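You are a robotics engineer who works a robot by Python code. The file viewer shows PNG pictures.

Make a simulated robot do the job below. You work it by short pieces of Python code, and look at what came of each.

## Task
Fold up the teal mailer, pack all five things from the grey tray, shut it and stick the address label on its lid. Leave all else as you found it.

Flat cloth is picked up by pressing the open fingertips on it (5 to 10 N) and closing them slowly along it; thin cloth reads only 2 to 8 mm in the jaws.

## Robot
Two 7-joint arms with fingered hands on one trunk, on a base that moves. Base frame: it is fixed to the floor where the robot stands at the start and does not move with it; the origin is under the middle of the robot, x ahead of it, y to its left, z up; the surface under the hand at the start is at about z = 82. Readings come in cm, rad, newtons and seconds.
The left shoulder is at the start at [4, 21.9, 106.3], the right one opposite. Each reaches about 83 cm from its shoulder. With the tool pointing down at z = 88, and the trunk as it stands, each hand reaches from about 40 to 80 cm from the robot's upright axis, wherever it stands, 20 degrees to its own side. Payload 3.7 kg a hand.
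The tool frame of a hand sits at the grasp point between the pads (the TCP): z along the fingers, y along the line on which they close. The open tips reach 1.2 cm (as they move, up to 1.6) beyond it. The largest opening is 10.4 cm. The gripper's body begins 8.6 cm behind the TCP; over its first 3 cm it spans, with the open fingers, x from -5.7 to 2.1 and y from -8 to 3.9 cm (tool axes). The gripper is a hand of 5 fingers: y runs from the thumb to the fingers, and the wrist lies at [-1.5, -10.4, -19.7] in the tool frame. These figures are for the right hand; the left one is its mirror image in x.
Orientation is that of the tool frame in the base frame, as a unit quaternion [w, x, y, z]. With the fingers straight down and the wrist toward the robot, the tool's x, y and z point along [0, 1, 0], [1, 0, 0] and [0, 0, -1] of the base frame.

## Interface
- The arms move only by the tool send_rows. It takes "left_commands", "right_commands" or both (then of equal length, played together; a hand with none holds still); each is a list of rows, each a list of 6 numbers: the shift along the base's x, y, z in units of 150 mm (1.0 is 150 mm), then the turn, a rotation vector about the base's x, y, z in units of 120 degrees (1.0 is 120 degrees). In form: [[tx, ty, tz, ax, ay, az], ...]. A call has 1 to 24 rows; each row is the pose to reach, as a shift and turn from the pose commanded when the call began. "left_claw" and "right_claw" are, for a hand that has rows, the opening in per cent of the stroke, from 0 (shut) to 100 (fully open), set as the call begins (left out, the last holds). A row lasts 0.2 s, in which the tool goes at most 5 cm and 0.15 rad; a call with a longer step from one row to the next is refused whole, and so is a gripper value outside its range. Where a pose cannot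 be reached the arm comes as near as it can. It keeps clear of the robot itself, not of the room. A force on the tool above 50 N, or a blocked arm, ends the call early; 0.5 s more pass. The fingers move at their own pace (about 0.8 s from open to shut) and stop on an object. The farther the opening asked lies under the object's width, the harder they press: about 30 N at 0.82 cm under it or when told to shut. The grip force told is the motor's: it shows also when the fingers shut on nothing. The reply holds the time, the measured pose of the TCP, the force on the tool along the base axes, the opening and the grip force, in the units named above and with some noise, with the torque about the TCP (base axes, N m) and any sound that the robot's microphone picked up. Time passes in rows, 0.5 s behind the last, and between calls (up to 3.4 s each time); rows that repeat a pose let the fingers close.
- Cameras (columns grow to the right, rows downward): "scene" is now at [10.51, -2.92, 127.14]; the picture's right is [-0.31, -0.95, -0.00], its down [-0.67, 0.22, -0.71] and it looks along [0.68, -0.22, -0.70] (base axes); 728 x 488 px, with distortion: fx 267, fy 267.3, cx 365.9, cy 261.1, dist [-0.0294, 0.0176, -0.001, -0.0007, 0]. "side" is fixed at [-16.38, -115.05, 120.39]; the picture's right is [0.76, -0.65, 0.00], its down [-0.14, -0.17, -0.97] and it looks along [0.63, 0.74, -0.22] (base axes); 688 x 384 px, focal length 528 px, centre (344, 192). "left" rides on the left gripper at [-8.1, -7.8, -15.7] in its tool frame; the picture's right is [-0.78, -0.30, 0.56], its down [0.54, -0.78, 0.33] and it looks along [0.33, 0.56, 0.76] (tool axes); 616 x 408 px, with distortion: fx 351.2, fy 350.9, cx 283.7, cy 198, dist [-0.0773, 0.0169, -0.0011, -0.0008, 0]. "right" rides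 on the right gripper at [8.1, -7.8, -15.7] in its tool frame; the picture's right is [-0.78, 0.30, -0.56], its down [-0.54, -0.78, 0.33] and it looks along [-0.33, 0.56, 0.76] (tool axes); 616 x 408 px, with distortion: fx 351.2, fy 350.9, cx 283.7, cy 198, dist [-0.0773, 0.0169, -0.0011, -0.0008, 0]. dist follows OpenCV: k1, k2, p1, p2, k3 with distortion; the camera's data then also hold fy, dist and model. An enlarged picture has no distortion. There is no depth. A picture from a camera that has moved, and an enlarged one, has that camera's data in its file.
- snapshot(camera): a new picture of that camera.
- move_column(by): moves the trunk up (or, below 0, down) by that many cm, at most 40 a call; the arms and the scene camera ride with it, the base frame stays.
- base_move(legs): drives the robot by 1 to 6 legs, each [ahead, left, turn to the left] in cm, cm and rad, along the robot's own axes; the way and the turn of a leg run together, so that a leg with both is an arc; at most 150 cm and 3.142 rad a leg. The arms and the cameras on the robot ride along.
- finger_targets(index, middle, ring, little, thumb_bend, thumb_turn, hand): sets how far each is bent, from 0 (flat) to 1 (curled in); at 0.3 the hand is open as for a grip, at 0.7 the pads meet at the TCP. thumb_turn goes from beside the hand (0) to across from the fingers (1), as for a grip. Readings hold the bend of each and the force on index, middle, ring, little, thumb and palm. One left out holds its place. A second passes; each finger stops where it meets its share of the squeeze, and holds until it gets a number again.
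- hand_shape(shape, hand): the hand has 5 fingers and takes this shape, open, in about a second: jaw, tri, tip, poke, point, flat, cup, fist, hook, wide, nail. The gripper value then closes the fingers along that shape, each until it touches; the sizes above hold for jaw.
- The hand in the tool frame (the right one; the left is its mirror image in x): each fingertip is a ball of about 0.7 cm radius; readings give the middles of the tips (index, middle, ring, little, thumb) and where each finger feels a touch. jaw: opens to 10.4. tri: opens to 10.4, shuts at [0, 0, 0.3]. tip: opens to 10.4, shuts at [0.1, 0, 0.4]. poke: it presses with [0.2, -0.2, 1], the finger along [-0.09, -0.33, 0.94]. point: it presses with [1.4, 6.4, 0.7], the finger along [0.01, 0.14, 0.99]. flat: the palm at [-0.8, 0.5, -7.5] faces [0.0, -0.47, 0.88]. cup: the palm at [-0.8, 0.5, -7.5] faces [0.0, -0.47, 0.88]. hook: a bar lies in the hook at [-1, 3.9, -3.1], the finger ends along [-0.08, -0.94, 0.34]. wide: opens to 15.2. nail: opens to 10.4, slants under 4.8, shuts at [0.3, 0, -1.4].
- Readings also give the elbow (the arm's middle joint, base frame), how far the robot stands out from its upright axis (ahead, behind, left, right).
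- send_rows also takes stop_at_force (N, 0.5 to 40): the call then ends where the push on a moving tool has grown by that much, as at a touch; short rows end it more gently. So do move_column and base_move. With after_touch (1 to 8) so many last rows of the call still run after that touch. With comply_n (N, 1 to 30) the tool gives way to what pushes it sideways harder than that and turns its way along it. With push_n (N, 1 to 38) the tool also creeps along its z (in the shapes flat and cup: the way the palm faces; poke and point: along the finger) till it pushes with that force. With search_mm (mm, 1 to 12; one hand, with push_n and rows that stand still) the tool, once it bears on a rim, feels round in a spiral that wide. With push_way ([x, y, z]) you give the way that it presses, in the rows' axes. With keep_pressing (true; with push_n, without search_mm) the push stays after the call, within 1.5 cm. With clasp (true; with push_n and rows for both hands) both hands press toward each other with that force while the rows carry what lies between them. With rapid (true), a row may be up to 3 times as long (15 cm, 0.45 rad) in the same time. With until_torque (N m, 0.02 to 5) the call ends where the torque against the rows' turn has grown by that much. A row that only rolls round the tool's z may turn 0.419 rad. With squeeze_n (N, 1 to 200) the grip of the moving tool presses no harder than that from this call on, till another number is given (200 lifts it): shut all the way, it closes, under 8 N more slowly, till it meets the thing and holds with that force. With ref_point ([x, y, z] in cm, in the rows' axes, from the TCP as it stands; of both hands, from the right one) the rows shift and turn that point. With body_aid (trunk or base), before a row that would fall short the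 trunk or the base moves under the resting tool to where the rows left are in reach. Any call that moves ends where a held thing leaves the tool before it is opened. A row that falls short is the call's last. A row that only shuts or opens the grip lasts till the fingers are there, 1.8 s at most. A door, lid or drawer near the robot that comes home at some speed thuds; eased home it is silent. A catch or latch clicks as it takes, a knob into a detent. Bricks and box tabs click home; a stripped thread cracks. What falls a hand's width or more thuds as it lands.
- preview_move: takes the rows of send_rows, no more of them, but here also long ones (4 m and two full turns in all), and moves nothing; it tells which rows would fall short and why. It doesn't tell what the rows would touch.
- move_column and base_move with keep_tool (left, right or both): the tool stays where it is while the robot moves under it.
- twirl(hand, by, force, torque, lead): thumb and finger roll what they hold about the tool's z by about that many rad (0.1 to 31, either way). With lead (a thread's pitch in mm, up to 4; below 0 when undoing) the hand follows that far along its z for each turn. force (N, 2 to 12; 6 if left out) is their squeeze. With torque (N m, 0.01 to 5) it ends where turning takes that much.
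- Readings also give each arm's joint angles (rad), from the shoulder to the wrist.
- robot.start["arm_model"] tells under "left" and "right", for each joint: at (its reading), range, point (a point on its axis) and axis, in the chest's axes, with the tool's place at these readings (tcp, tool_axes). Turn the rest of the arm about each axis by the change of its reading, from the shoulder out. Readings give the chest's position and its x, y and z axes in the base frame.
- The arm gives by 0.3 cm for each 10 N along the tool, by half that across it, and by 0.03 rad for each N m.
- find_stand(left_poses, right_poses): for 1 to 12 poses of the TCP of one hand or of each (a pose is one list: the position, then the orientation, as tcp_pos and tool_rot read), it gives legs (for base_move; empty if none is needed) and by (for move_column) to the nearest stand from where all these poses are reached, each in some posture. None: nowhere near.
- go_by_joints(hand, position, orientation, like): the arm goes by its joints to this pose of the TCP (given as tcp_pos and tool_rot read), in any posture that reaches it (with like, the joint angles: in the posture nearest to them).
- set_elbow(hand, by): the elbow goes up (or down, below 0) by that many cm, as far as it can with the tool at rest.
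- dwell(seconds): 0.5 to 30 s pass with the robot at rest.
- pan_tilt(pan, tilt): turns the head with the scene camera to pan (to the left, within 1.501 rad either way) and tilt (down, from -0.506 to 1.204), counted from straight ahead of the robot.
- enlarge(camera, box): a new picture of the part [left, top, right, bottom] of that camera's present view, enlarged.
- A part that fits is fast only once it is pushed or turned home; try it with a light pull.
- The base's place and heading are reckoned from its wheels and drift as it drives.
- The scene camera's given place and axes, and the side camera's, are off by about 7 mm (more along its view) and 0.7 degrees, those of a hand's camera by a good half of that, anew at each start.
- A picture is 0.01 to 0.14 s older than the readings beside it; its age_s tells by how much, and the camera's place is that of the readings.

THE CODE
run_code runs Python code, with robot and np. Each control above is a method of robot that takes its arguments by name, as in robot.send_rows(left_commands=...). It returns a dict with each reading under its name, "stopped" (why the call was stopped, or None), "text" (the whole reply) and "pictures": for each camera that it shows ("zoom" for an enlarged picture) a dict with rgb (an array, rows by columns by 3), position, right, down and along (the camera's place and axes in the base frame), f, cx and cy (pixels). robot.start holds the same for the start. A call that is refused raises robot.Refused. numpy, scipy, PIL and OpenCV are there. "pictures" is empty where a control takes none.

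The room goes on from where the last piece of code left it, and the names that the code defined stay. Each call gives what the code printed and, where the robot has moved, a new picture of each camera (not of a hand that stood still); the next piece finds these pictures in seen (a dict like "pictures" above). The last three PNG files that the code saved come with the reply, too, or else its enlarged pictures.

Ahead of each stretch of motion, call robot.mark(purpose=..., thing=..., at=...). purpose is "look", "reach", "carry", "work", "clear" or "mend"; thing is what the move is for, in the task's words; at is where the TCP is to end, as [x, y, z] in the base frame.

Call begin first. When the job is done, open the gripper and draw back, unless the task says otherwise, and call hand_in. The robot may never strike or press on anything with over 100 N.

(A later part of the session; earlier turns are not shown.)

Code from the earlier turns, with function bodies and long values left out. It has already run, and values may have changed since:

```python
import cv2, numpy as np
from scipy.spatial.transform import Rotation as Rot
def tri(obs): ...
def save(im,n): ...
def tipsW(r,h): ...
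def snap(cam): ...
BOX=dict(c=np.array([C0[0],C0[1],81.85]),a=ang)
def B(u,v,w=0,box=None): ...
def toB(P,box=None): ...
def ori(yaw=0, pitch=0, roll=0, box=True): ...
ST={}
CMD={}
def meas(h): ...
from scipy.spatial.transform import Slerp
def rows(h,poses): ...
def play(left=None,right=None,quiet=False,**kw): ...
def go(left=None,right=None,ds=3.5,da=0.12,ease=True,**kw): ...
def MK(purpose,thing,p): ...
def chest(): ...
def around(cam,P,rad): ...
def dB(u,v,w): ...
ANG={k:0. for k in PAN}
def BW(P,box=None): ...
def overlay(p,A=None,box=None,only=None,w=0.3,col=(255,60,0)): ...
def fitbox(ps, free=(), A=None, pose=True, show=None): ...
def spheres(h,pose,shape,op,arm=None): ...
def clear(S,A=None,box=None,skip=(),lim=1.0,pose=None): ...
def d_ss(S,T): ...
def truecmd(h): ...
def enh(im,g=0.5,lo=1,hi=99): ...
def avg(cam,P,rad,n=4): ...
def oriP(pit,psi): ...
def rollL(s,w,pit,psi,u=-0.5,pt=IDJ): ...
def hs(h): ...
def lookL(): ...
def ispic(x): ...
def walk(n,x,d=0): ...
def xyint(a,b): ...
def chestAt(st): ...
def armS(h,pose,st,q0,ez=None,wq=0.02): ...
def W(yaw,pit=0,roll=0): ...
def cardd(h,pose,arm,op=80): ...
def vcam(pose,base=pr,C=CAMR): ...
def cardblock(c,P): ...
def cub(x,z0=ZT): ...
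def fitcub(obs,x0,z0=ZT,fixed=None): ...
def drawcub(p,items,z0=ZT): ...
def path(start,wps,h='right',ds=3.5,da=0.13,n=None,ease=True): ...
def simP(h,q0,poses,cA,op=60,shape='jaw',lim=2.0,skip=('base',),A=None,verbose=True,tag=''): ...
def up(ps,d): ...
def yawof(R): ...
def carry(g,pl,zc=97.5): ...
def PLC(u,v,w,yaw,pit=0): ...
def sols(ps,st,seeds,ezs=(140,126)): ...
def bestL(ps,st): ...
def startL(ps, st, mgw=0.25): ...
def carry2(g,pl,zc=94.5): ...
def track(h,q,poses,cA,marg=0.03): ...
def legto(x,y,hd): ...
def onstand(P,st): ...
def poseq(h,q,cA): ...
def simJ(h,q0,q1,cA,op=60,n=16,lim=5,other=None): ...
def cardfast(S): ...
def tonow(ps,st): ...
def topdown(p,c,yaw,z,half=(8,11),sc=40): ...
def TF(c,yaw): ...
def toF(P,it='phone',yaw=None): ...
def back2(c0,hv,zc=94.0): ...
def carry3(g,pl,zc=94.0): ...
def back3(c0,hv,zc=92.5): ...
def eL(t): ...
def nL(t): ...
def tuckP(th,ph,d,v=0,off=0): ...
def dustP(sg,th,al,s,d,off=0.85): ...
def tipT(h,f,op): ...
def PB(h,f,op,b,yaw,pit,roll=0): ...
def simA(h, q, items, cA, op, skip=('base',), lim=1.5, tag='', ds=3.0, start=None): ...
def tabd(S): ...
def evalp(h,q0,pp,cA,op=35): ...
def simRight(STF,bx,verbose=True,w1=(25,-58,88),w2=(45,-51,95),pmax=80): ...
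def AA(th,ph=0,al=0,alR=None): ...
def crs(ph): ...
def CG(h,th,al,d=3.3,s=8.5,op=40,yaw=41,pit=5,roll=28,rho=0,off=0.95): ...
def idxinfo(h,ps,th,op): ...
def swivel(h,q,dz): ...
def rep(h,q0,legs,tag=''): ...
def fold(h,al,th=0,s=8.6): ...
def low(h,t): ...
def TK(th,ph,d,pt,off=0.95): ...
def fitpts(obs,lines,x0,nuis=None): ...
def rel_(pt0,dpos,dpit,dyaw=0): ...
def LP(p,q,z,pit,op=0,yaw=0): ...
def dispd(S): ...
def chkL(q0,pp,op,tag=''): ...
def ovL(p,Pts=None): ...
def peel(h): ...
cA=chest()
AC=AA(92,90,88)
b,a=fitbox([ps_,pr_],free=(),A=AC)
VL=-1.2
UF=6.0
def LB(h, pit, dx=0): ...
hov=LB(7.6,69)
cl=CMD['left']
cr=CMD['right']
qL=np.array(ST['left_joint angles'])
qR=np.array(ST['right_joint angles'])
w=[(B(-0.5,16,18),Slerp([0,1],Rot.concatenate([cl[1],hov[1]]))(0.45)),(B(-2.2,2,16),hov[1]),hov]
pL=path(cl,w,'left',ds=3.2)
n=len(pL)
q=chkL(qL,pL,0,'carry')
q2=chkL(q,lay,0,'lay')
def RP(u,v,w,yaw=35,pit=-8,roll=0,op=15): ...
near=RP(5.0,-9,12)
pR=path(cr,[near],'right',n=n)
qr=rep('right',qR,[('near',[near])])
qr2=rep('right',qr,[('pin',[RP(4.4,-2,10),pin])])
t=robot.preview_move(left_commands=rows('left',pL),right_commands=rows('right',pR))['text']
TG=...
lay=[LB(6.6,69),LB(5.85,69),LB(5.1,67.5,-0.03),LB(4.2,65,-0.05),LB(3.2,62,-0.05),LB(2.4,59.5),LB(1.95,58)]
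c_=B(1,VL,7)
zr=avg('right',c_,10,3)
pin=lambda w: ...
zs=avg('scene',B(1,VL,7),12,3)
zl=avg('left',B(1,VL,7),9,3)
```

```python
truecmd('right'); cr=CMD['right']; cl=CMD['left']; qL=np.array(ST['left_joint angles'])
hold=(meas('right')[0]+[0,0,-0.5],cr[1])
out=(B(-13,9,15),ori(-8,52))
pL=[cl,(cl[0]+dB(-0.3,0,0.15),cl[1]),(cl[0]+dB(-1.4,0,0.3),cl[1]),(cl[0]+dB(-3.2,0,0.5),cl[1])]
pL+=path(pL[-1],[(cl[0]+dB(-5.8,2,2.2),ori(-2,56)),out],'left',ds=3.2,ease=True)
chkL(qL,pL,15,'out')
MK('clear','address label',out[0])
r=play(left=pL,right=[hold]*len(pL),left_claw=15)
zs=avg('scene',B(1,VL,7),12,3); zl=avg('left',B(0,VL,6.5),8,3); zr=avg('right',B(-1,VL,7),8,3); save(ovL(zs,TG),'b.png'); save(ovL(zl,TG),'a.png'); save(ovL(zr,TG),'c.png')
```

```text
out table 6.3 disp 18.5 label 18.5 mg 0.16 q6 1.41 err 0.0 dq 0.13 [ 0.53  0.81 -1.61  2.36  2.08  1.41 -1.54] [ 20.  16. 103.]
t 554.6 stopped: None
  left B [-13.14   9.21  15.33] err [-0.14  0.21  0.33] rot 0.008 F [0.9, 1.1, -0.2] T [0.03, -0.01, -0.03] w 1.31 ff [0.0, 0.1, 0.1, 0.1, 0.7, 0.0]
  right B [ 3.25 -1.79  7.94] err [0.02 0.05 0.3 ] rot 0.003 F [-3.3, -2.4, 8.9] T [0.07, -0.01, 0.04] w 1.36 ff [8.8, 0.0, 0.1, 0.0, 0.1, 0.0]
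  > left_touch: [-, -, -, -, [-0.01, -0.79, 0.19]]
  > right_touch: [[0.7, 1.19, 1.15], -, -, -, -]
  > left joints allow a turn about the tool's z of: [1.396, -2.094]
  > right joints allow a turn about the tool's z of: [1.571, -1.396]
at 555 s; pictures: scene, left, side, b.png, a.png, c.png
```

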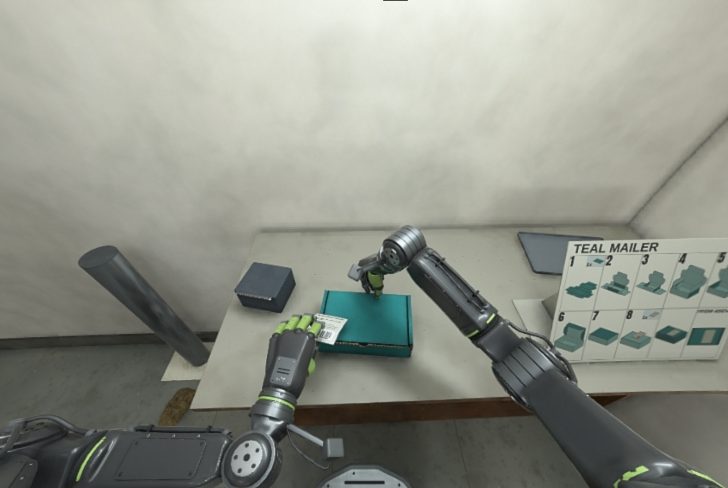

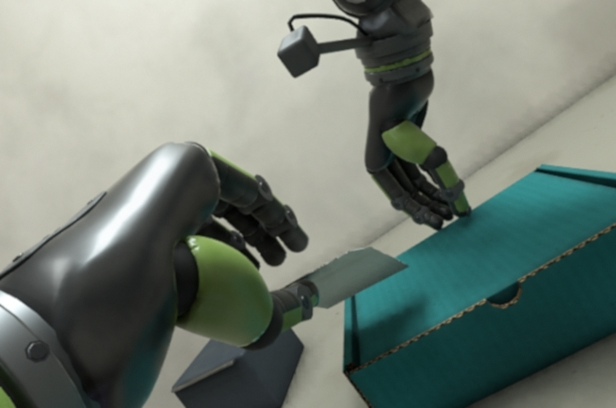

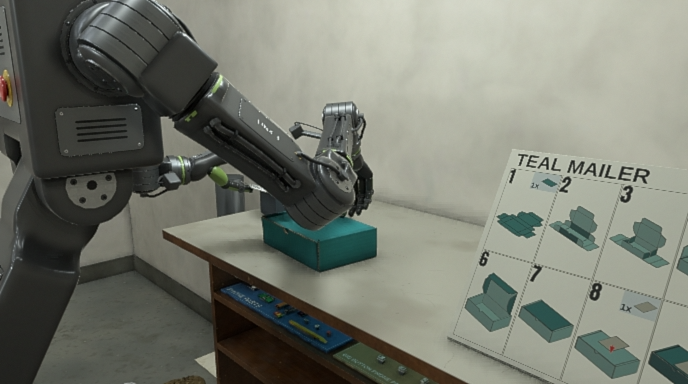

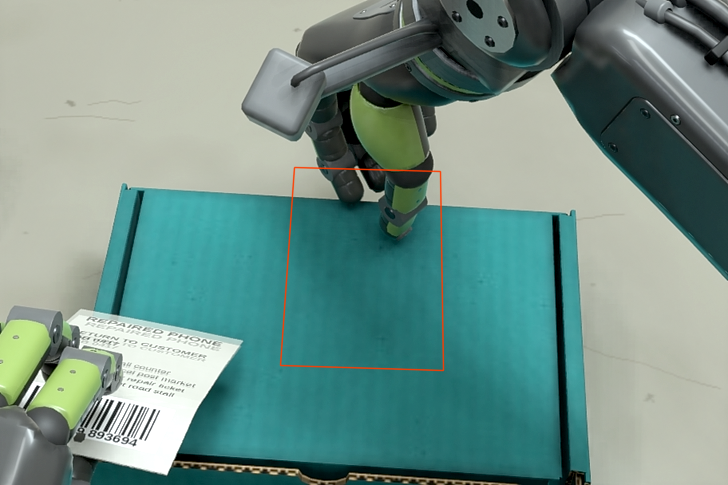

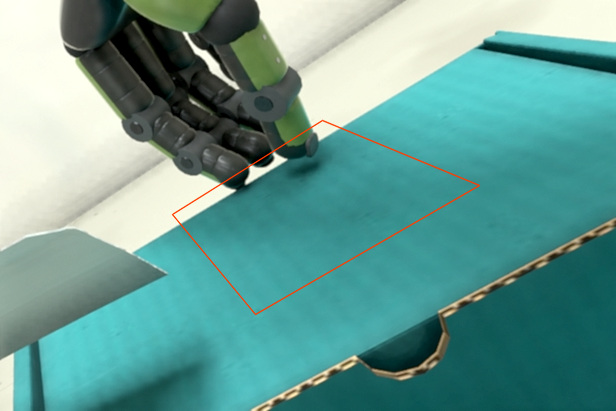

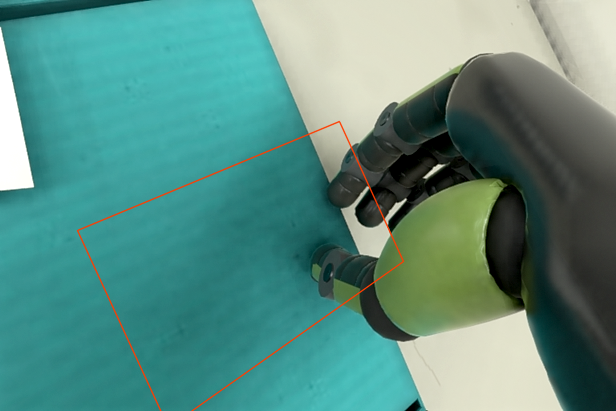

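```python
c_=meas('left')[0]+[3,-1,-2]
zl=around('left',c_,8); zs=around('scene',c_,10); zd=around('side',c_,11); zr=snap('right')
save(enh(zl['rgb'],0.8),'a.png'); save(enh(zs['rgb'],0.8),'b.png'); save(enh(zd['rgb'],0.8),'c.png')
print(ST['left_fingertips'],ST['left_bend'],ST['left_gripper_force']); print(r['text'][-900:])
```

```text
[[-0.58, 1.47, 0.41], [1.12, 1.51, 0.43], [2.88, 1.51, -0.03], [4.21, 1.78, -1.29], [-0.01, -1.42, 0.24]] [0.64, 0.64, 0.64, 0.64, 0.66, 1.0] 0.1
ft_force: [-3.3, -2.4, 8.9]
right_torque: [0.07, -0.01, 0.04]
right_width: 1.36
right_gripper_force: 0.1
right_shape: jaw
right_bend: [0.66, 0.64, 0.64, 0.64, 0.65, 1.0]
right_finger forces: [8.8, 0.0, 0.1, 0.0, 0.1, 0.0]
right_fingertips: [[0.55, 1.18, 0.4], [-1.07, 1.5, 0.4], [-2.74, 1.4, -0.02], [-4.23, 1.82, -1.17], [0.01, -1.61, 0.27]]
right_touch: [[0.7, 1.19, 1.15], -, -, -, -]
right_joint angles: [0.796, 0.188, -0.78, 1.461, 0.59, -1.428, 0.202]
right_elbow: [31.24, -54.45, 102.59]
left joints allow a turn about the tool's z of: [1.396, -2.094]
right joints allow a turn about the tool's z of: [1.571, -1.396]
trunk travel left (down, up): [-47.4, -0.3]
robot x, y, heading: [4.34, -27.9, -0.004]
stands out: [60.2, 28.7, 50.4, 33.9]
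chest position: [4.04, -27.73, 123.49]
chest axes: [[1.0, -0.006, -0.0005], [0.006, 1.0, -0.0004], [0.0005, 0.0004, 1.0]]
head pan, tilt: [0.002, 0.801]
at 555 s; pictures: a.png, b.png, c.png
```

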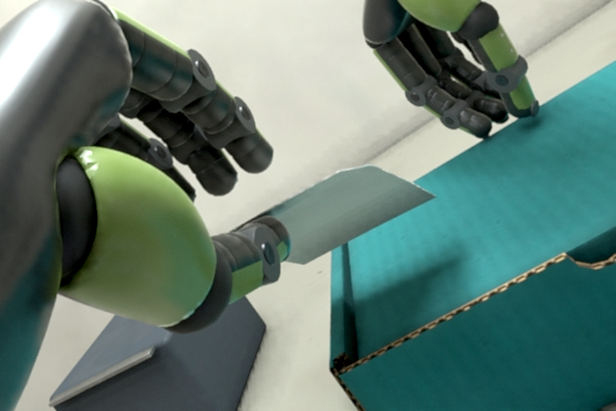

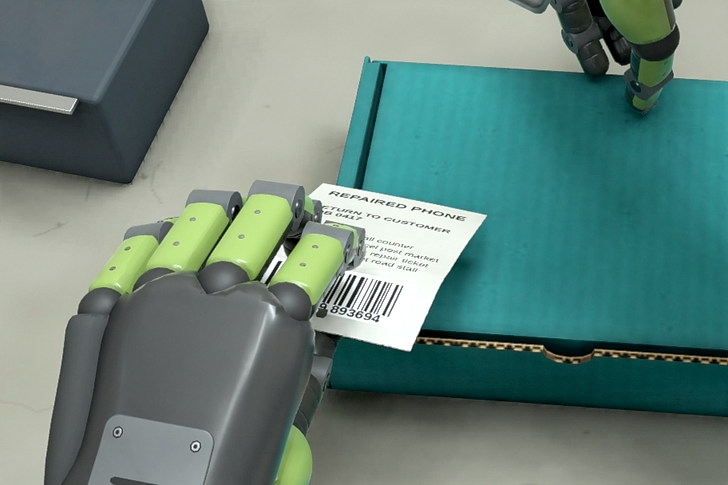

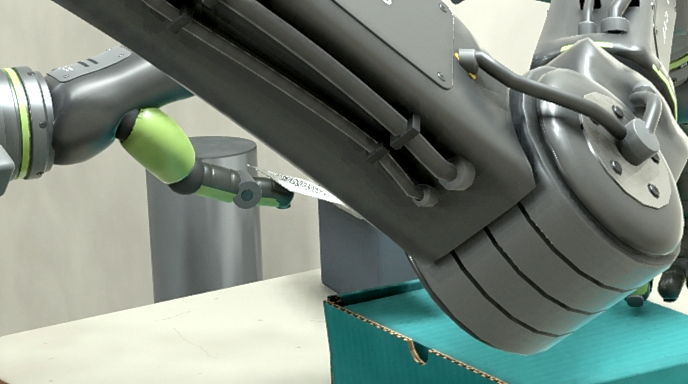

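```python
pm,Rm_=meas('left')
for nm,ul,us in [('nr',(302,264),(410,351)),('fr',(437,197),(487,214)),('nr2',(370,166),(410,351)),('fl',(302,264),(323,184))]:
    v=tri([(zl,ul),(zs,us)]); print(nm,v,'tool',Rm_.inv().apply(v[0]-pm).round(2))
ps_=avg('scene',B(-2,0,5),17,3); pr_=snap('right'); pl_=snap('left')
BOX['c']=BOX['c']+dB(-2.7,0,0)
b,a=fitbox([ps_,pr_,pl_],free=(),A=AC); save(overlay(ps_,a,b),'a.png'); save(overlay(pl_,a,b),'b.png')
```

```text
nr (array([ 39.96, -20.39,  94.8 ]), [1.21, 1.21]) tool [-2.12 -2.67  0.43]
fr (array([ 48.76, -23.98,  90.76]), [0.04, 0.04]) tool [-4.04 -0.2  10.27]
nr2 (array([ 39.44, -22.25,  96.34]), [0.48, 0.48]) tool [-4.04 -1.56 -0.64]
fl (array([ 50.23, -16.58,  90.95]), [0.02, 0.02]) tool [ 3.51  0.02 10.23]
shift [-0.59  0.11  0.  ] yaw -4.19 {} cost 29843 23179
at 555 s; pictures: a.png, b.png
```

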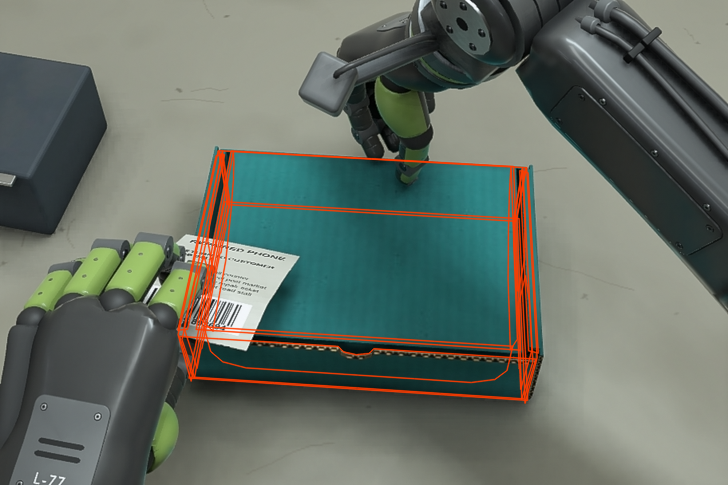

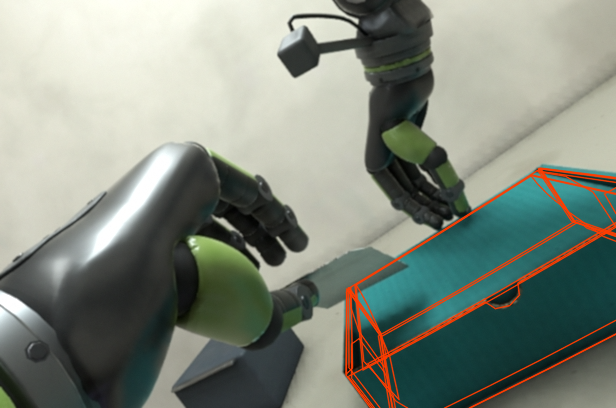

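```python
BOX.update(b); BOX['c']=BOX['c']+dB(0.1,0,0)
cA=chest(); cl=CMD['left']; cr=CMD['right']; qL=np.array(ST['left_joint angles']); qR=np.array(ST['right_joint angles'])
CT=np.array([-0.27,-0.8,0.2])
def LB2(h,pit=54,dx=0):
    R=ori(0,pit); return (B(UF-np.sqrt(10.05**2-min(h,5.5)**2)+dx,VL,6.55+h)-R.apply(CT),R)
TG=BW(np.array([[UF,VL+3.75,6.6],[UF,VL-3.75,6.6],[UF-11.35,VL-3.75,6.2],[UF-11.35,VL+3.75,6.2]]),None)
hov=LB2(7.2)
pL=path(cl,[(0.5*(cl[0]+hov[0])+[0,0,0.7],ori(-2,53)),hov],'left',ds=2.2); n=len(pL); q=chkL(qL,pL,15,'back')
lay=[LB2(6.2),LB2(5.4),LB2(4.6),LB2(3.7,55),LB2(2.8,55),LB2(2.0,55),LB2(1.6,55)]; q2=chkL(q,lay,15,'lay')
print(clear(spheres('left',lay[-1],'jaw',15,poseq('left',q2,cA)[1]),AC,None,('base',),2,lay[-1]))
near=RP(6.0,-4.5,12.5)
pR=path(cr,[(cr[0]+[0,0,2.0],cr[1]),near],'right',n=4); pR+=[near]*(n-4)
qr=track('right',qR,pR,cA)[-1]; SRn=spheres('right',near,'jaw',15,poseq('right',qr,cA)[1])
print('gap to left',d_ss(spheres('left',hov,'jaw',15,poseq('left',q,cA)[1]),SRn))
t=robot.preview_move(left_commands=rows('left',pL+lay),right_commands=rows('right',pR+[near]*len(lay)))['text']; print(n,t[:200])
if 'every row is in reach' in t:
    MK('mend','address label',lay[-1][0])
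    r=play(left=pL,right=pR)
    c_=B(2,VL,9)
    zl=around('left',c_,9); zs=around('scene',c_,12); zr=around('right',c_,10)
    save(ovL(zl,TG),'a.png'); save(ovL(zs,TG),'b.png'); save(ovL(zr,TG),'c.png')
```

```text
back table 11.4 disp 18.7 label 18.8 mg 0.18 q6 1.42 err 0.0 dq 0.08 [ 0.61  0.36 -1.5   1.99  2.19  1.48 -1.65] [26.  4. 99.]
lay table 6.7 disp 20.9 label 22.7 mg 0.53 q6 1.47 err 0.0 dq 0.04 [ 0.53  0.36 -1.57  1.85  2.06  1.47 -1.5 ] [24.  3. 97.]
{'front': (1.5, (-0.0, -2.0, -2.0)), 'lid': (0.5, (-0.0, -1.0, 0.0)), 'tuck': (1.4, (0.0, -2.0, -1.0)), 'card': 37.5, 'table': 6.7}
gap to left 5.2
7 every row is in reach
left fingertips at the last pose, as now bent (base frame): [[48.6, -29.4, 92.1], [48.7, -27.7, 92.1], [48.5, -25.9, 92.3], [47.8, -24.5, 93.2], [46.8, -28.6, 89.6]]
right finger
t 557.3 stopped: None
  left B [-2.1  -0.75 14.89] err [0.   0.18 0.38] rot 0.004 F [0.8, 0.6, 0.1] T [0.0, -0.02, -0.02] w 1.43 ff [0.0, 0.0, 0.0, 0.1, 0.8, 0.0]
  right B [ 5.01 -5.92 13.04] err [-0.18 -0.11 -0.01] rot 0.009 F [0.8, -0.1, -0.3] T [0.05, 0.02, -0.03] w 1.47 ff [0.0, 0.0, 0.0, 0.0, 0.0, 0.1]
  > left_touch: [-, -, -, -, [-0.05, -0.98, 0.15]]
  > left joints allow a turn about the tool's z of: [1.222, -1.222]
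  > right joints allow a turn about the tool's z of: [1.047, -1.92]
at 558 s; pictures: scene, right, left, side, a.png, b.png, c.png
```

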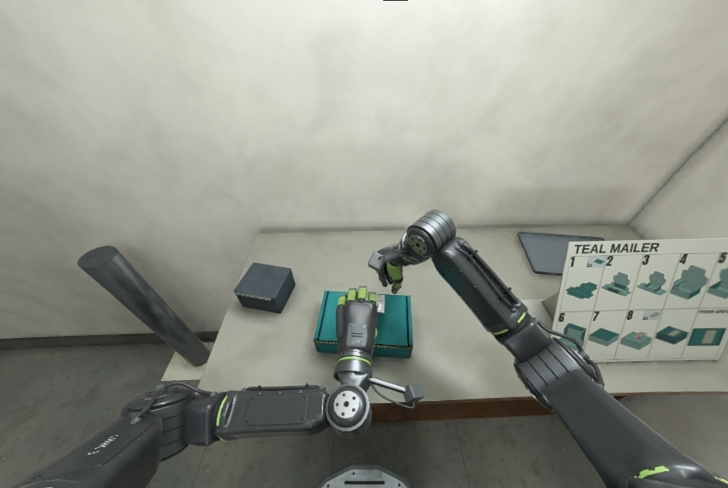

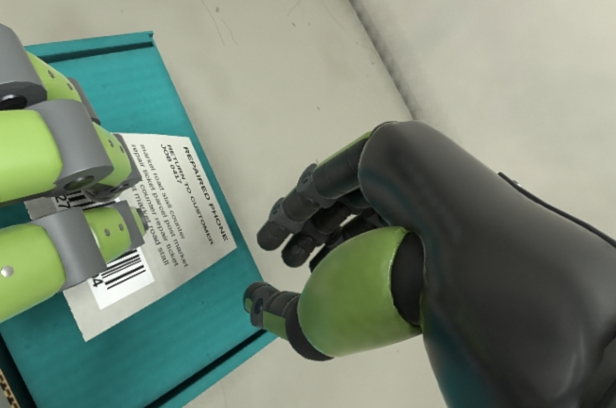

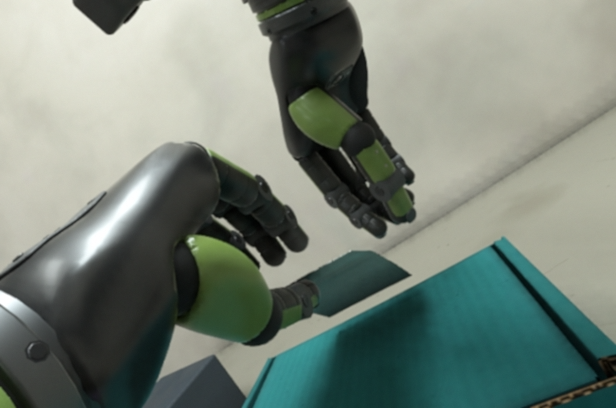

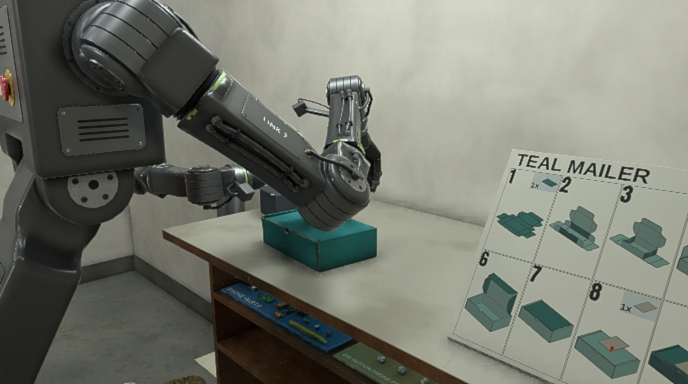

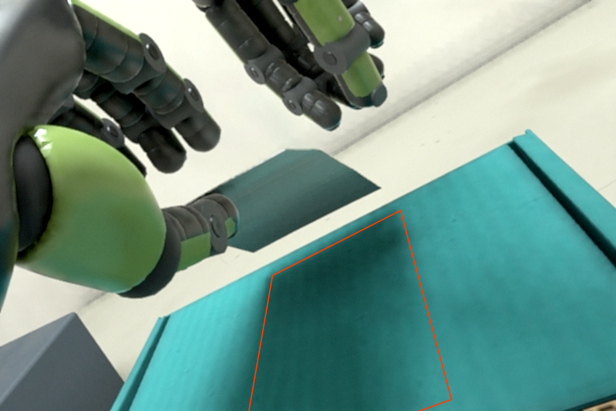

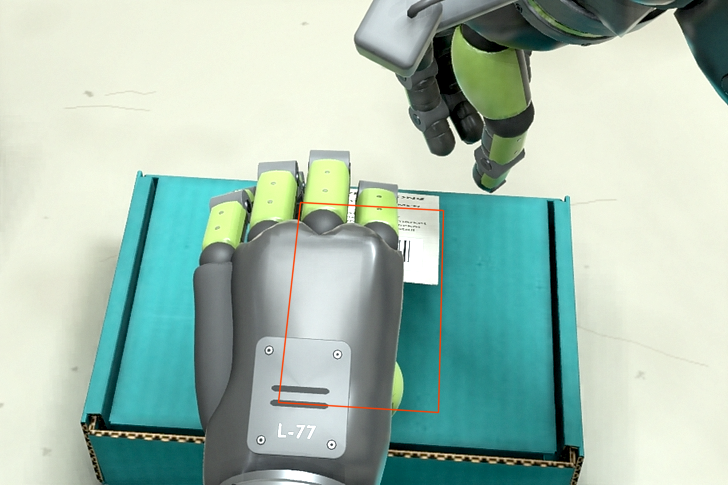

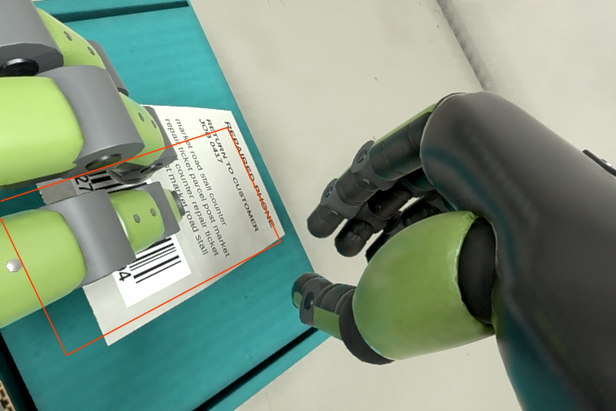

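```python
ps=avg('scene',B(0,-1,8),11,3); pr=snap('right'); pl=snap('left')
save(ovL(ps,TG),'a.png'); save(ovL(pr,TG),'b.png'); save(ovL(pl,TG),'c.png')
lay=[LB2(6.2),LB2(5.4),LB2(4.6),LB2(3.7,55),LB2(2.8,55),LB2(2.0,55),LB2(1.6,55)]
print([toB(p[0]).round(2) for p in lay], toB(CMD['left'][0]), CT)
```

```text
[array([-2.1 , -0.93, 13.51]), array([-2.17, -0.93, 12.71]), array([-2.63, -0.93, 11.91]), array([-3.05, -0.93, 11.02]), array([-3.36, -0.93, 10.12]), array([-3.55, -0.93,  9.32]), array([-3.63, -0.93,  8.92])] [-2.1  -0.93 14.51] [-0.27 -0.8   0.2 ]
at 558 s; pictures: a.png, b.png, c.png
```

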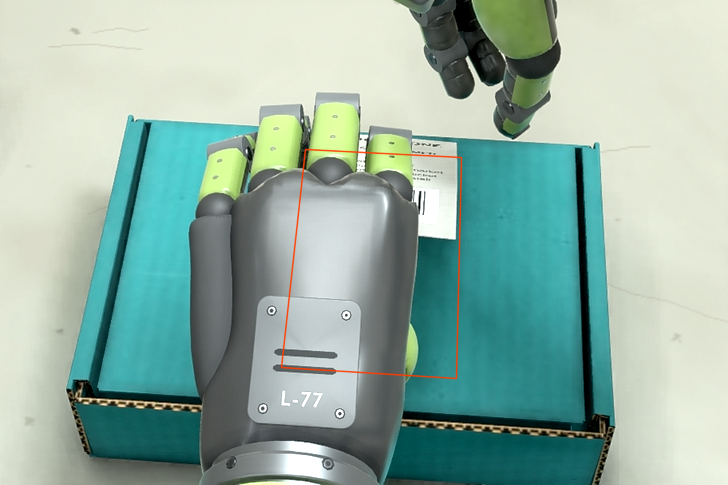

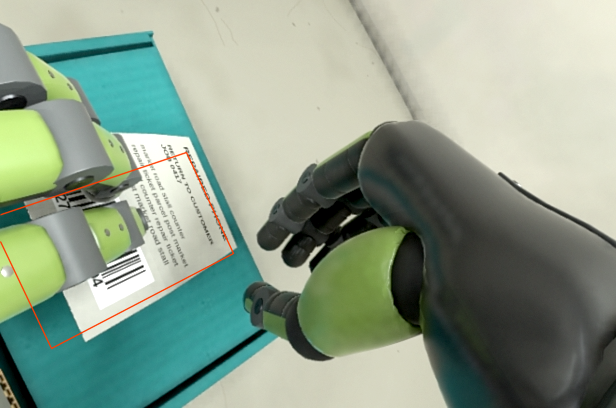

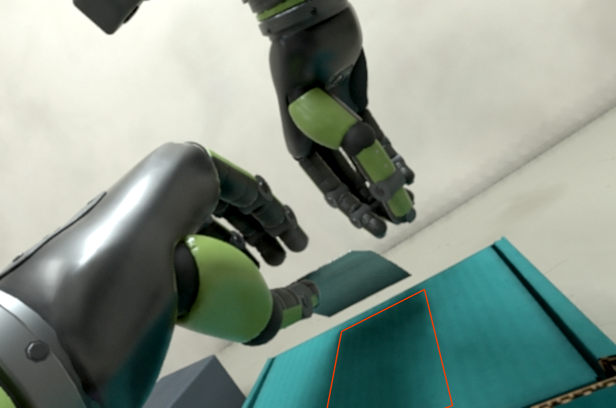

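```python
MK('carry','address label',lay[-1][0])
r=play(left=lay)
ps=avg('scene',B(0,-1,8),11,3); pr=snap('right'); pl=snap('left')
save(ovL(ps,TG),'a.png'); save(ovL(pr,TG),'b.png'); save(ovL(pl,TG),'c.png')
print([toB(t).round(2) for t in tipsW(ST,'left')])
```

```text
t 559.6 stopped: None
  left B [-3.71 -1.03  9.36] err [-0.09 -0.1   0.44] rot 0.006 F [0.4, -0.6, -0.2] T [-0.02, 0.03, 0.01] w 1.69 ff [0.0, 0.0, 0.0, 0.0, 0.9, 0.1]
  > left_touch: [-, -, -, -, [-0.05, -0.92, -0.06]]
  > left joints allow a turn about the tool's z of: [1.745, -1.396]
[array([-2.53, -1.61, 10.33]), array([-2.5 ,  0.09, 10.36]), array([-2.88,  1.85, 10.63]), array([-3.77,  3.17, 11.58]), array([-4.35, -1.12,  7.9 ])]
at 560 s; pictures: scene, left, side, a.png, b.png, c.png
```

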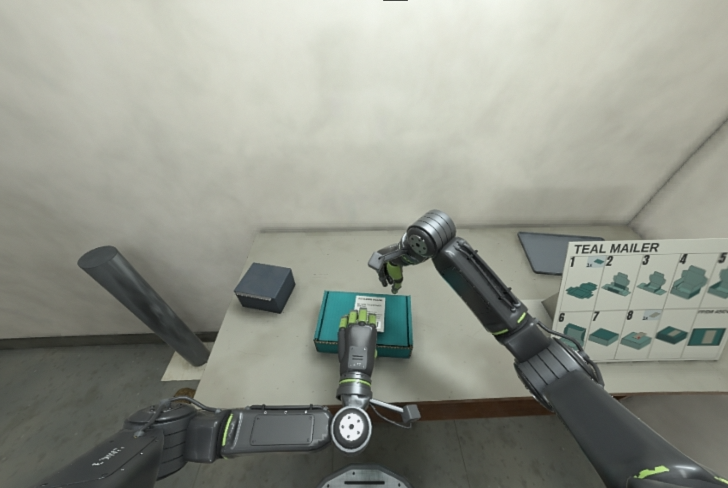

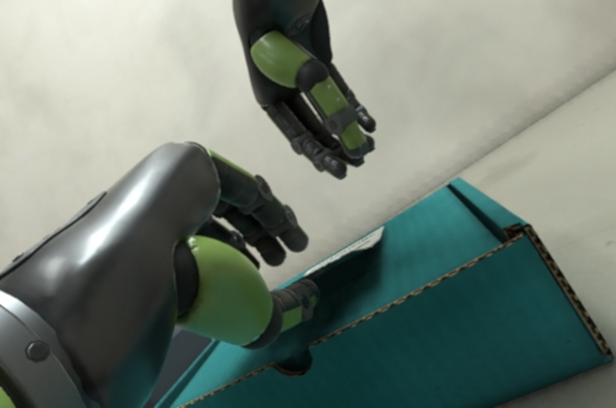

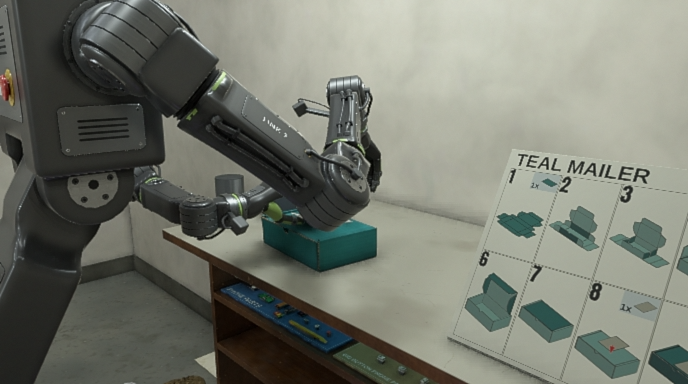

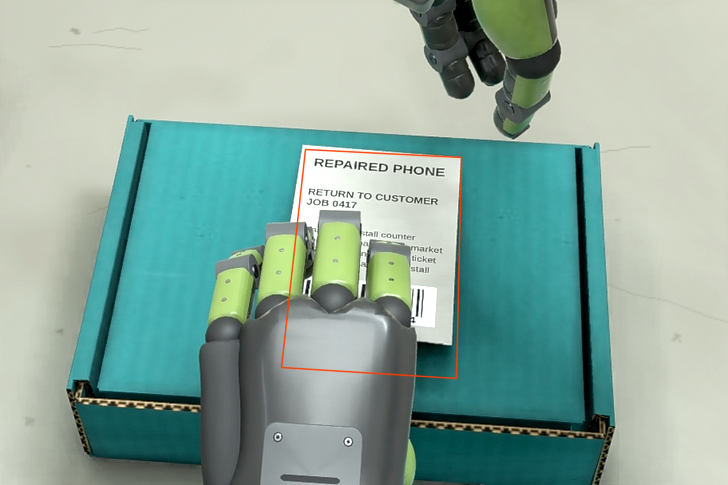

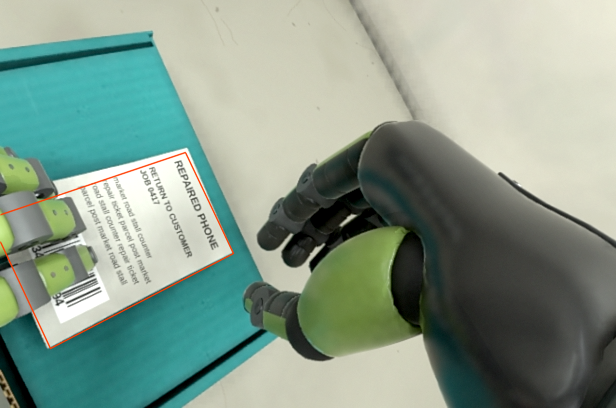

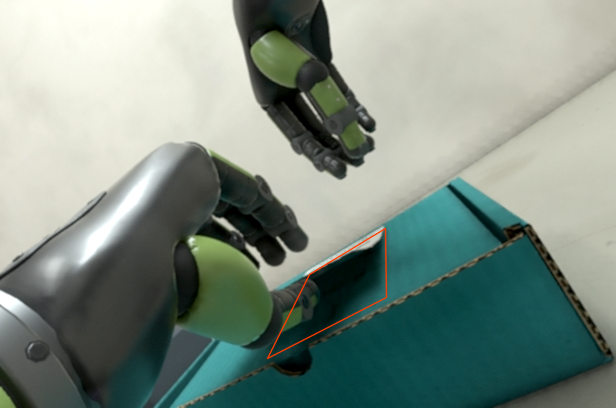

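```python
cA=chest()
qL=np.array(ST['left_joint angles']); qR=np.array(ST['right_joint angles'])
SL=spheres('left',meas('left'),'jaw',15,poseq('left',qL,cA)[1])
for u in (4.0,3.0,2.0,0.8):
  for yaw in (35,55,75,90):
    o=[]
    for pit in (-8,-20):
        p=RP(u,VL+0.3,7.3,yaw,pit); o.append(d_ss(spheres('right',p,'jaw',15),SL))
    T=[toB(p[0]+p[1].apply(tipT('right',f,15))).round(1) for f in 'imt']
    print(u,yaw,o,T)
print([toB(t).round(2) for t in tipsW(ST,'right')])
pz=avg('left',B(0,-1,7.5),6,3); save(enh(pz['rgb'],0.6),'a.png')
```

```text
4.0 35 [3.1, 3.5] [array([ 4. , -0.9,  7.3]), array([ 5. , -2.3,  7.3]), array([ 2. , -3. ,  8.4])]
4.0 55 [4.0, 4.3] [array([ 4. , -0.9,  7.3]), array([ 5.4, -1.9,  7.3]), array([ 2.9, -3.6,  8.4])]
4.0 75 [5.0, 5.2] [array([ 4. , -0.9,  7.3]), array([ 5.6, -1.4,  7.3]), array([ 3.8, -3.8,  8.4])]
4.0 90 [5.1, 5.0] [array([ 4. , -0.9,  7.3]), array([ 5.7, -0.9,  7.3]), array([ 4.6, -3.7,  8.4])]
3.0 35 [2.2, 2.6] [array([ 3. , -0.9,  7.3]), array([ 4. , -2.3,  7.3]), array([ 1. , -3. ,  8.4])]
3.0 55 [3.1, 3.4] [array([ 3. , -0.9,  7.3]), array([ 4.4, -1.9,  7.3]), array([ 1.9, -3.6,  8.4])]
3.0 75 [4.1, 4.2] [array([ 3. , -0.9,  7.3]), array([ 4.6, -1.4,  7.3]), array([ 2.8, -3.8,  8.4])]
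3.0 90 [4.1, 4.1] [array([ 3. , -0.9,  7.3]), array([ 4.7, -0.9,  7.3]), array([ 3.6, -3.7,  8.4])]
2.0 35 [1.3, 1.6] [array([ 2. , -0.9,  7.3]), array([ 3. , -2.3,  7.3]), array([ 0. , -3. ,  8.4])]
2.0 55 [2.3, 2.5] [array([ 2. , -0.9,  7.3]), array([ 3.4, -1.9,  7.3]), array([ 0.9, -3.6,  8.4])]
2.0 75 [3.3, 3.3] [array([ 2. , -0.9,  7.3]), array([ 3.6, -1.4,  7.3]), array([ 1.8, -3.8,  8.4])]
2.0 90 [3.2, 3.2] [array([ 2. , -0.9,  7.3]), array([ 3.7, -0.9,  7.3]), array([ 2.6, -3.7,  8.4])]
0.8 35 [0.3, 0.6] [array([ 0.8, -0.9,  7.3]), array([ 1.8, -2.3,  7.3]), array([-1.2, -3. ,  8.4])]
0.8 55 [1.3, 1.4] [array([ 0.8, -0.9,  7.3]), array([ 2.2, -1.9,  7.3]), array([-0.3, -3.6,  8.4])]
0.8 75 [2.2, 2.2] [array([ 0.8, -0.9,  7.3]), array([ 2.4, -1.4,  7.3]), array([ 0.6, -3.8,  8.4])]
0.8 90 [2.1, 2.1] [array([ 0.8, -0.9,  7.3]), array([ 2.5, -0.9,  7.3]), array([ 1.4, -3.7,  8.4])]
[array([ 5.87, -4.59, 12.41]), array([ 6.81, -5.99, 12.42]), array([ 7.73, -7.39, 12.85]), array([ 9.05, -8.28, 13.93]), array([ 3.68, -6.85, 13.  ])]
at 560 s; pictures: a.png
```

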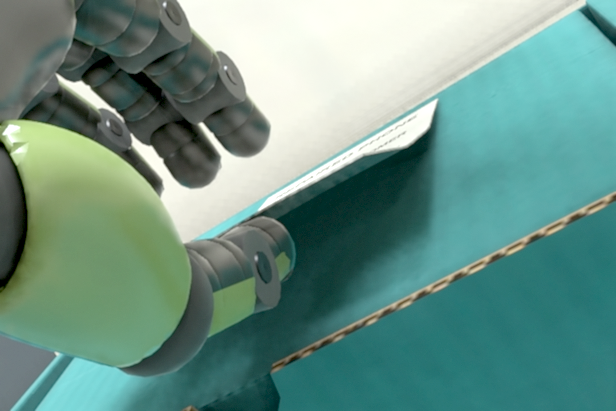

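```python
pin=lambda w: RP(3.3,VL+0.7,w)
MK('work','address label',pin(7.3)[0])
pp=path(CMD['right'],[RP(4.0,VL,10.0),pin(8.6),pin(7.9)],'right',ds=2.2)
r=play(right=pp)
r=play(right=[pin(7.9)]*5,push_n=9,push_way=[0,0,-1],keep_pressing=True)
print([toB(t).round(2) for t in tipsW(ST,'right')])
ps=avg('scene',B(0,-1,8),11,3); pr=snap('right'); pl=avg('left',B(0,-1,7.5),6,3)
save(ovL(ps,TG),'a.png'); save(ovL(pr,TG),'b.png'); save(enh(pl['rgb'],0.6),'c.png')
```

```text
t 561.1 stopped: None
  right B [ 2.47 -1.73  8.37] err [-0.01  0.07 -0.08] rot 0.009 F [0.0, 0.3, 0.3] T [0.01, 0.01, 0.01] w 1.47 ff [0.0, 0.0, 0.0, 0.0, 0.0, 0.1]
  > left_touch: [-, -, -, -, [-0.07, -0.78, 0.2]]
  > right joints allow a turn about the tool's z of: [1.222, -1.92]
t 562.6 stopped: None
  right B [ 2.55 -1.56  7.84] err [ 0.07  0.24 -0.61] rot 0.004 F [2.3, 0.4, 7.5] T [0.06, -0.09, -0.02] w 1.59 ff [5.6, 2.4, 0.0, 0.1, 0.0, 0.0]
  > left_mean force: [0.19, 0.35, -0.01]
  > left_touch: [-, -, -, -, [0.03, -0.79, 0.22]]
  > right_mean force: [1.14, 0.07, 5.81]
  > right_still pressing with: 9
  > right_touch: [[0.77, 1.45, 1.07], [-1.02, 1.09, 1.12], -, -, -]
  > right joints allow a turn about the tool's z of: [1.222, -1.92]
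[array([ 3.4 , -0.31,  7.45]), array([ 4.3 , -1.72,  7.36]), array([ 5.26, -3.02,  7.67]), array([ 6.58, -3.91,  8.76]), array([ 1.21, -2.49,  7.8 ])]
at 563 s; pictures: scene, right, side, a.png, b.png, c.png
```

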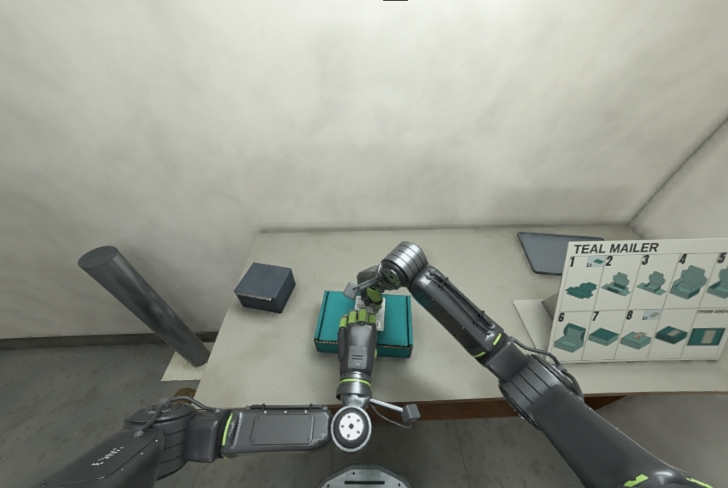

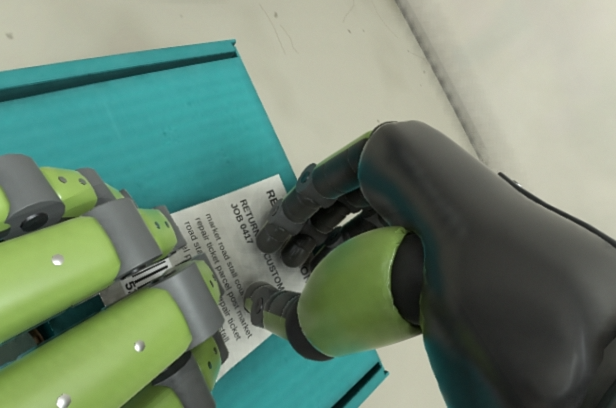

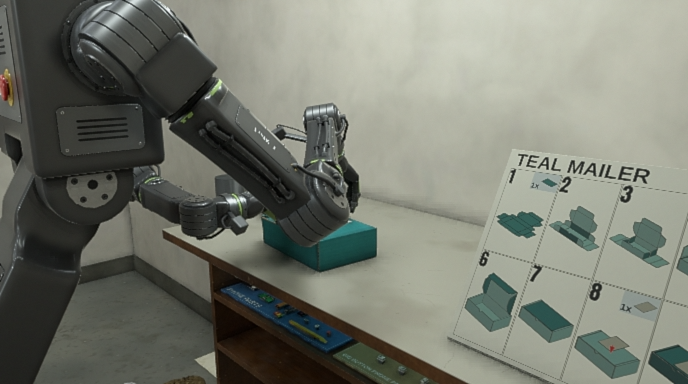

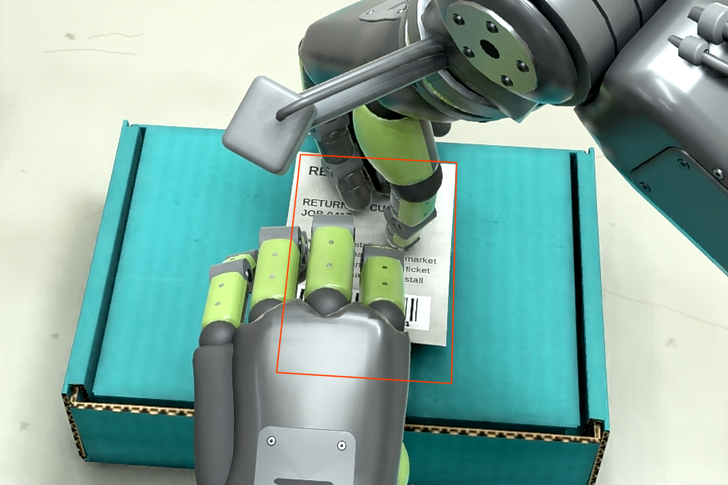

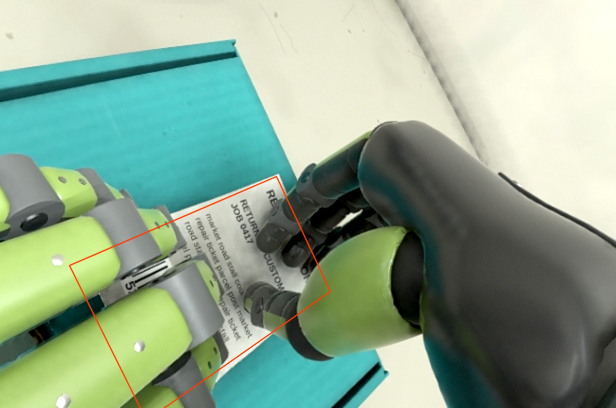

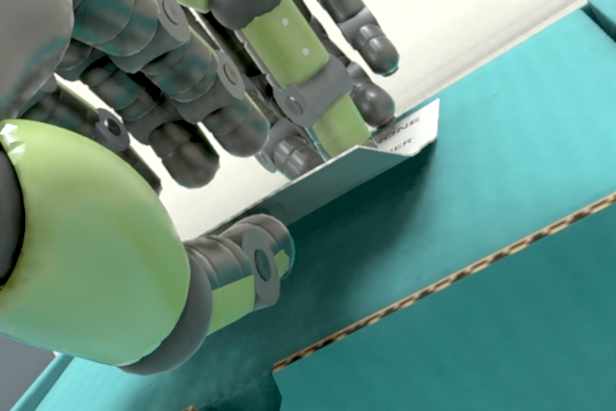

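```python
p0,R0_=CMD['left']
du=B(1,0,0)-B(0,0,0)
pp=[(p0-du*d+np.array([0,0,z]),R0_) for d,z in ((0.4,-0.05),(0.8,-0.1),(1.2,-0.1),(1.7,-0.1),(2.2,-0.1),(2.7,-0.1),(3.2,-0.1))]
MK('clear','address label',pp[-1][0])
r=play(left=pp,stop_at_force=4)
print(r['right_ft_force'],r['right_finger forces'])
print([toB(t).round(2) for t in tipsW(ST,'left')])
ps=avg('scene',B(0,-1,8),11,3); pr=snap('right'); pl=avg('left',B(-2,-1,7.5),6,3)
save(ovL(ps,TG),'a.png'); save(ovL(pr,TG),'b.png'); save(enh(pl['rgb'],0.6),'c.png')
```

```text
t 563.9 stopped: stopped in row 3 (left hand): the force on the tool changed by as much as was asked; the commanded pose now lies on the row's line, as far along as the tool got
  left B [-3.88 -1.02  9.3 ] err [ 2.94 -0.09  0.48] rot 0.006 F [-0.4, -0.2, -0.1] T [-0.03, 0.01, -0.02] w 1.35 ff [0.1, 0.0, 0.0, 0.1, 0.5, 0.1]
  > left_touch: [-, -, -, -, [0.07, -0.93, 0.24]]
  > right_still pressing with: 9
  > right_touch: [[0.76, 1.51, 1.14], [-0.92, 1.31, 1.18], -, -, -]
  > left joints allow a turn about the tool's z of: [1.745, -1.396]
  > stopped in row 3 (left hand): the force on the tool changed by as much as was asked; the commanded pose now lies on the row's line, as far along as the tool got
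[-0.6, -0.4, 9.2] [6.0, 2.9, 0.0, 0.1, 0.0, 0.0]
[array([-2.71, -1.6 , 10.27]), array([-2.67,  0.1 , 10.3 ]), array([-3.06,  1.85, 10.57]), array([-3.94,  3.18, 11.52]), array([-4.47, -1.05,  7.79])]
at 564 s; pictures: scene, left, side, a.png, b.png, c.png
```

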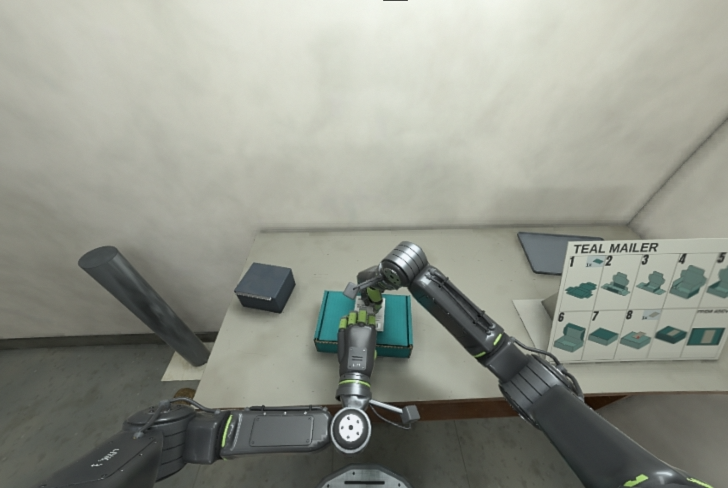

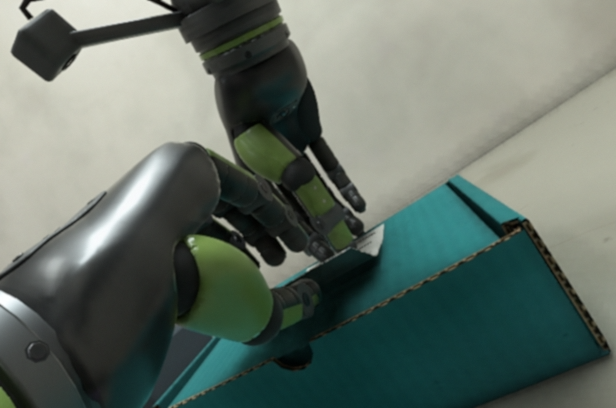

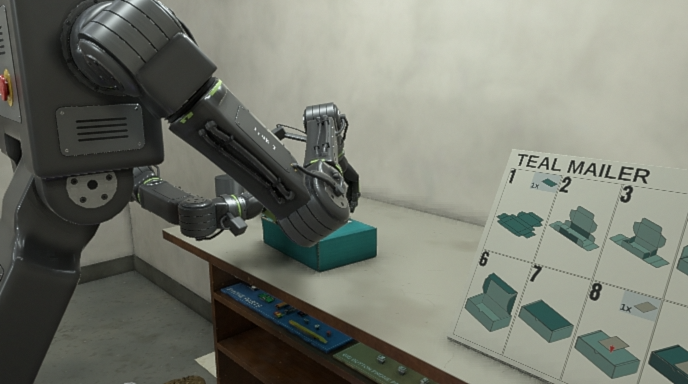

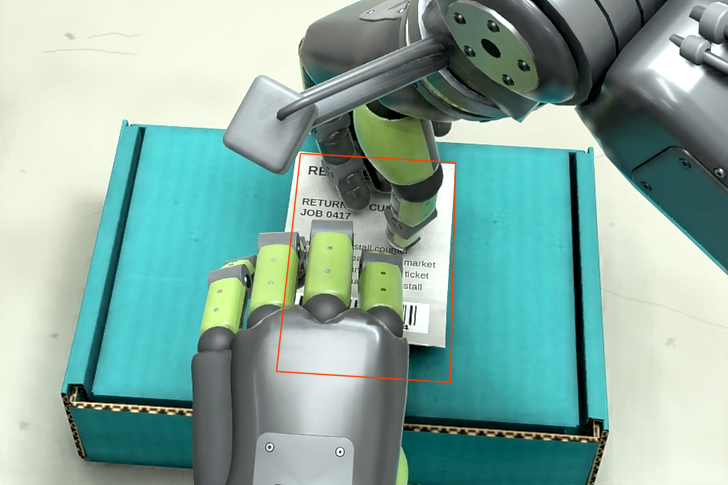

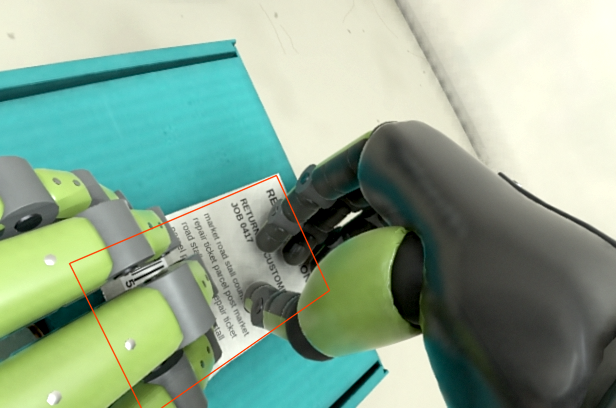

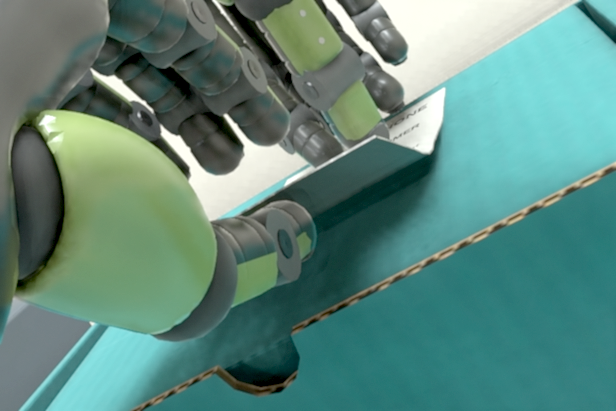

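```python
print(truecmd('left'), toB(CMD['left'][0]))
cA=chest()
qL=np.array(ST['left_joint angles']); qR=np.array(ST['right_joint angles'])
SR=spheres('right',meas('right'),'jaw',15,poseq('right',qR,cA)[1])
TT=tipT('left','t',15)
th0=CMD['left'][0]+CMD['left'][1].apply(TT); print(toB(th0))
def LT(d,pit,z=0):
    R=ori(0,pit); return (th0-du*d+np.array([0,0,z])-R.apply(TT),R)
for d,pit in ((0,55),(0.2,45),(0.3,38),(0.4,32),(0.5,25),(2,32)):
    ps_=LT(d,pit); S=spheres('left',ps_,'jaw',15)
    print(d,pit,d_ss(S,SR),toB(ps_[0]+ps_[1].apply(tipT('left','i',15))).round(1))
pp=[LT(0.05,51),LT(0.1,46),LT(0.2,41),LT(0.3,36),LT(0.5,33),LT(0.9,32),LT(1.4,32),LT(1.9,32),LT(2.4,32),LT(2.9,32),LT(3.4,32,0.1)]
chkL(qL,pp,15,'peel')
print(robot.preview_move(left_commands=rows('left',pp))['text'][:600])
```

```text
[0.07 0.04 0.16] [-3.81 -0.97  9.46]
[-4.51 -0.97  8.02]
0 55 2.5 [-2.7 -1.6 10.5]
0.2 45 1.8 [-2.5 -1.6 10.1]
0.3 38 1.2 [-2.3 -1.6  9.8]
0.4 32 0.8 [-2.3 -1.6  9.6]
0.5 25 0.4 [-2.2 -1.6  9.2]
2 32 2.3 [-3.9 -1.6  9.6]
peel table 7.3 disp 20.7 label 22.6 mg 0.27 q6 1.46 err 0.0 dq 0.12 [ 0.54  0.36 -1.43  2.1   2.55  1.57 -1.8 ] [24.  3. 98.]
every row is in reach
left fingertips at the last pose, as now bent (base frame): [[45.9, -29.2, 91.5], [46.0, -27.5, 91.5], [45.9, -25.8, 91.8], [45.6, -24.4, 93.0], [43.3, -28.4, 89.9]]
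at 564 s; pictures: scene, side
```

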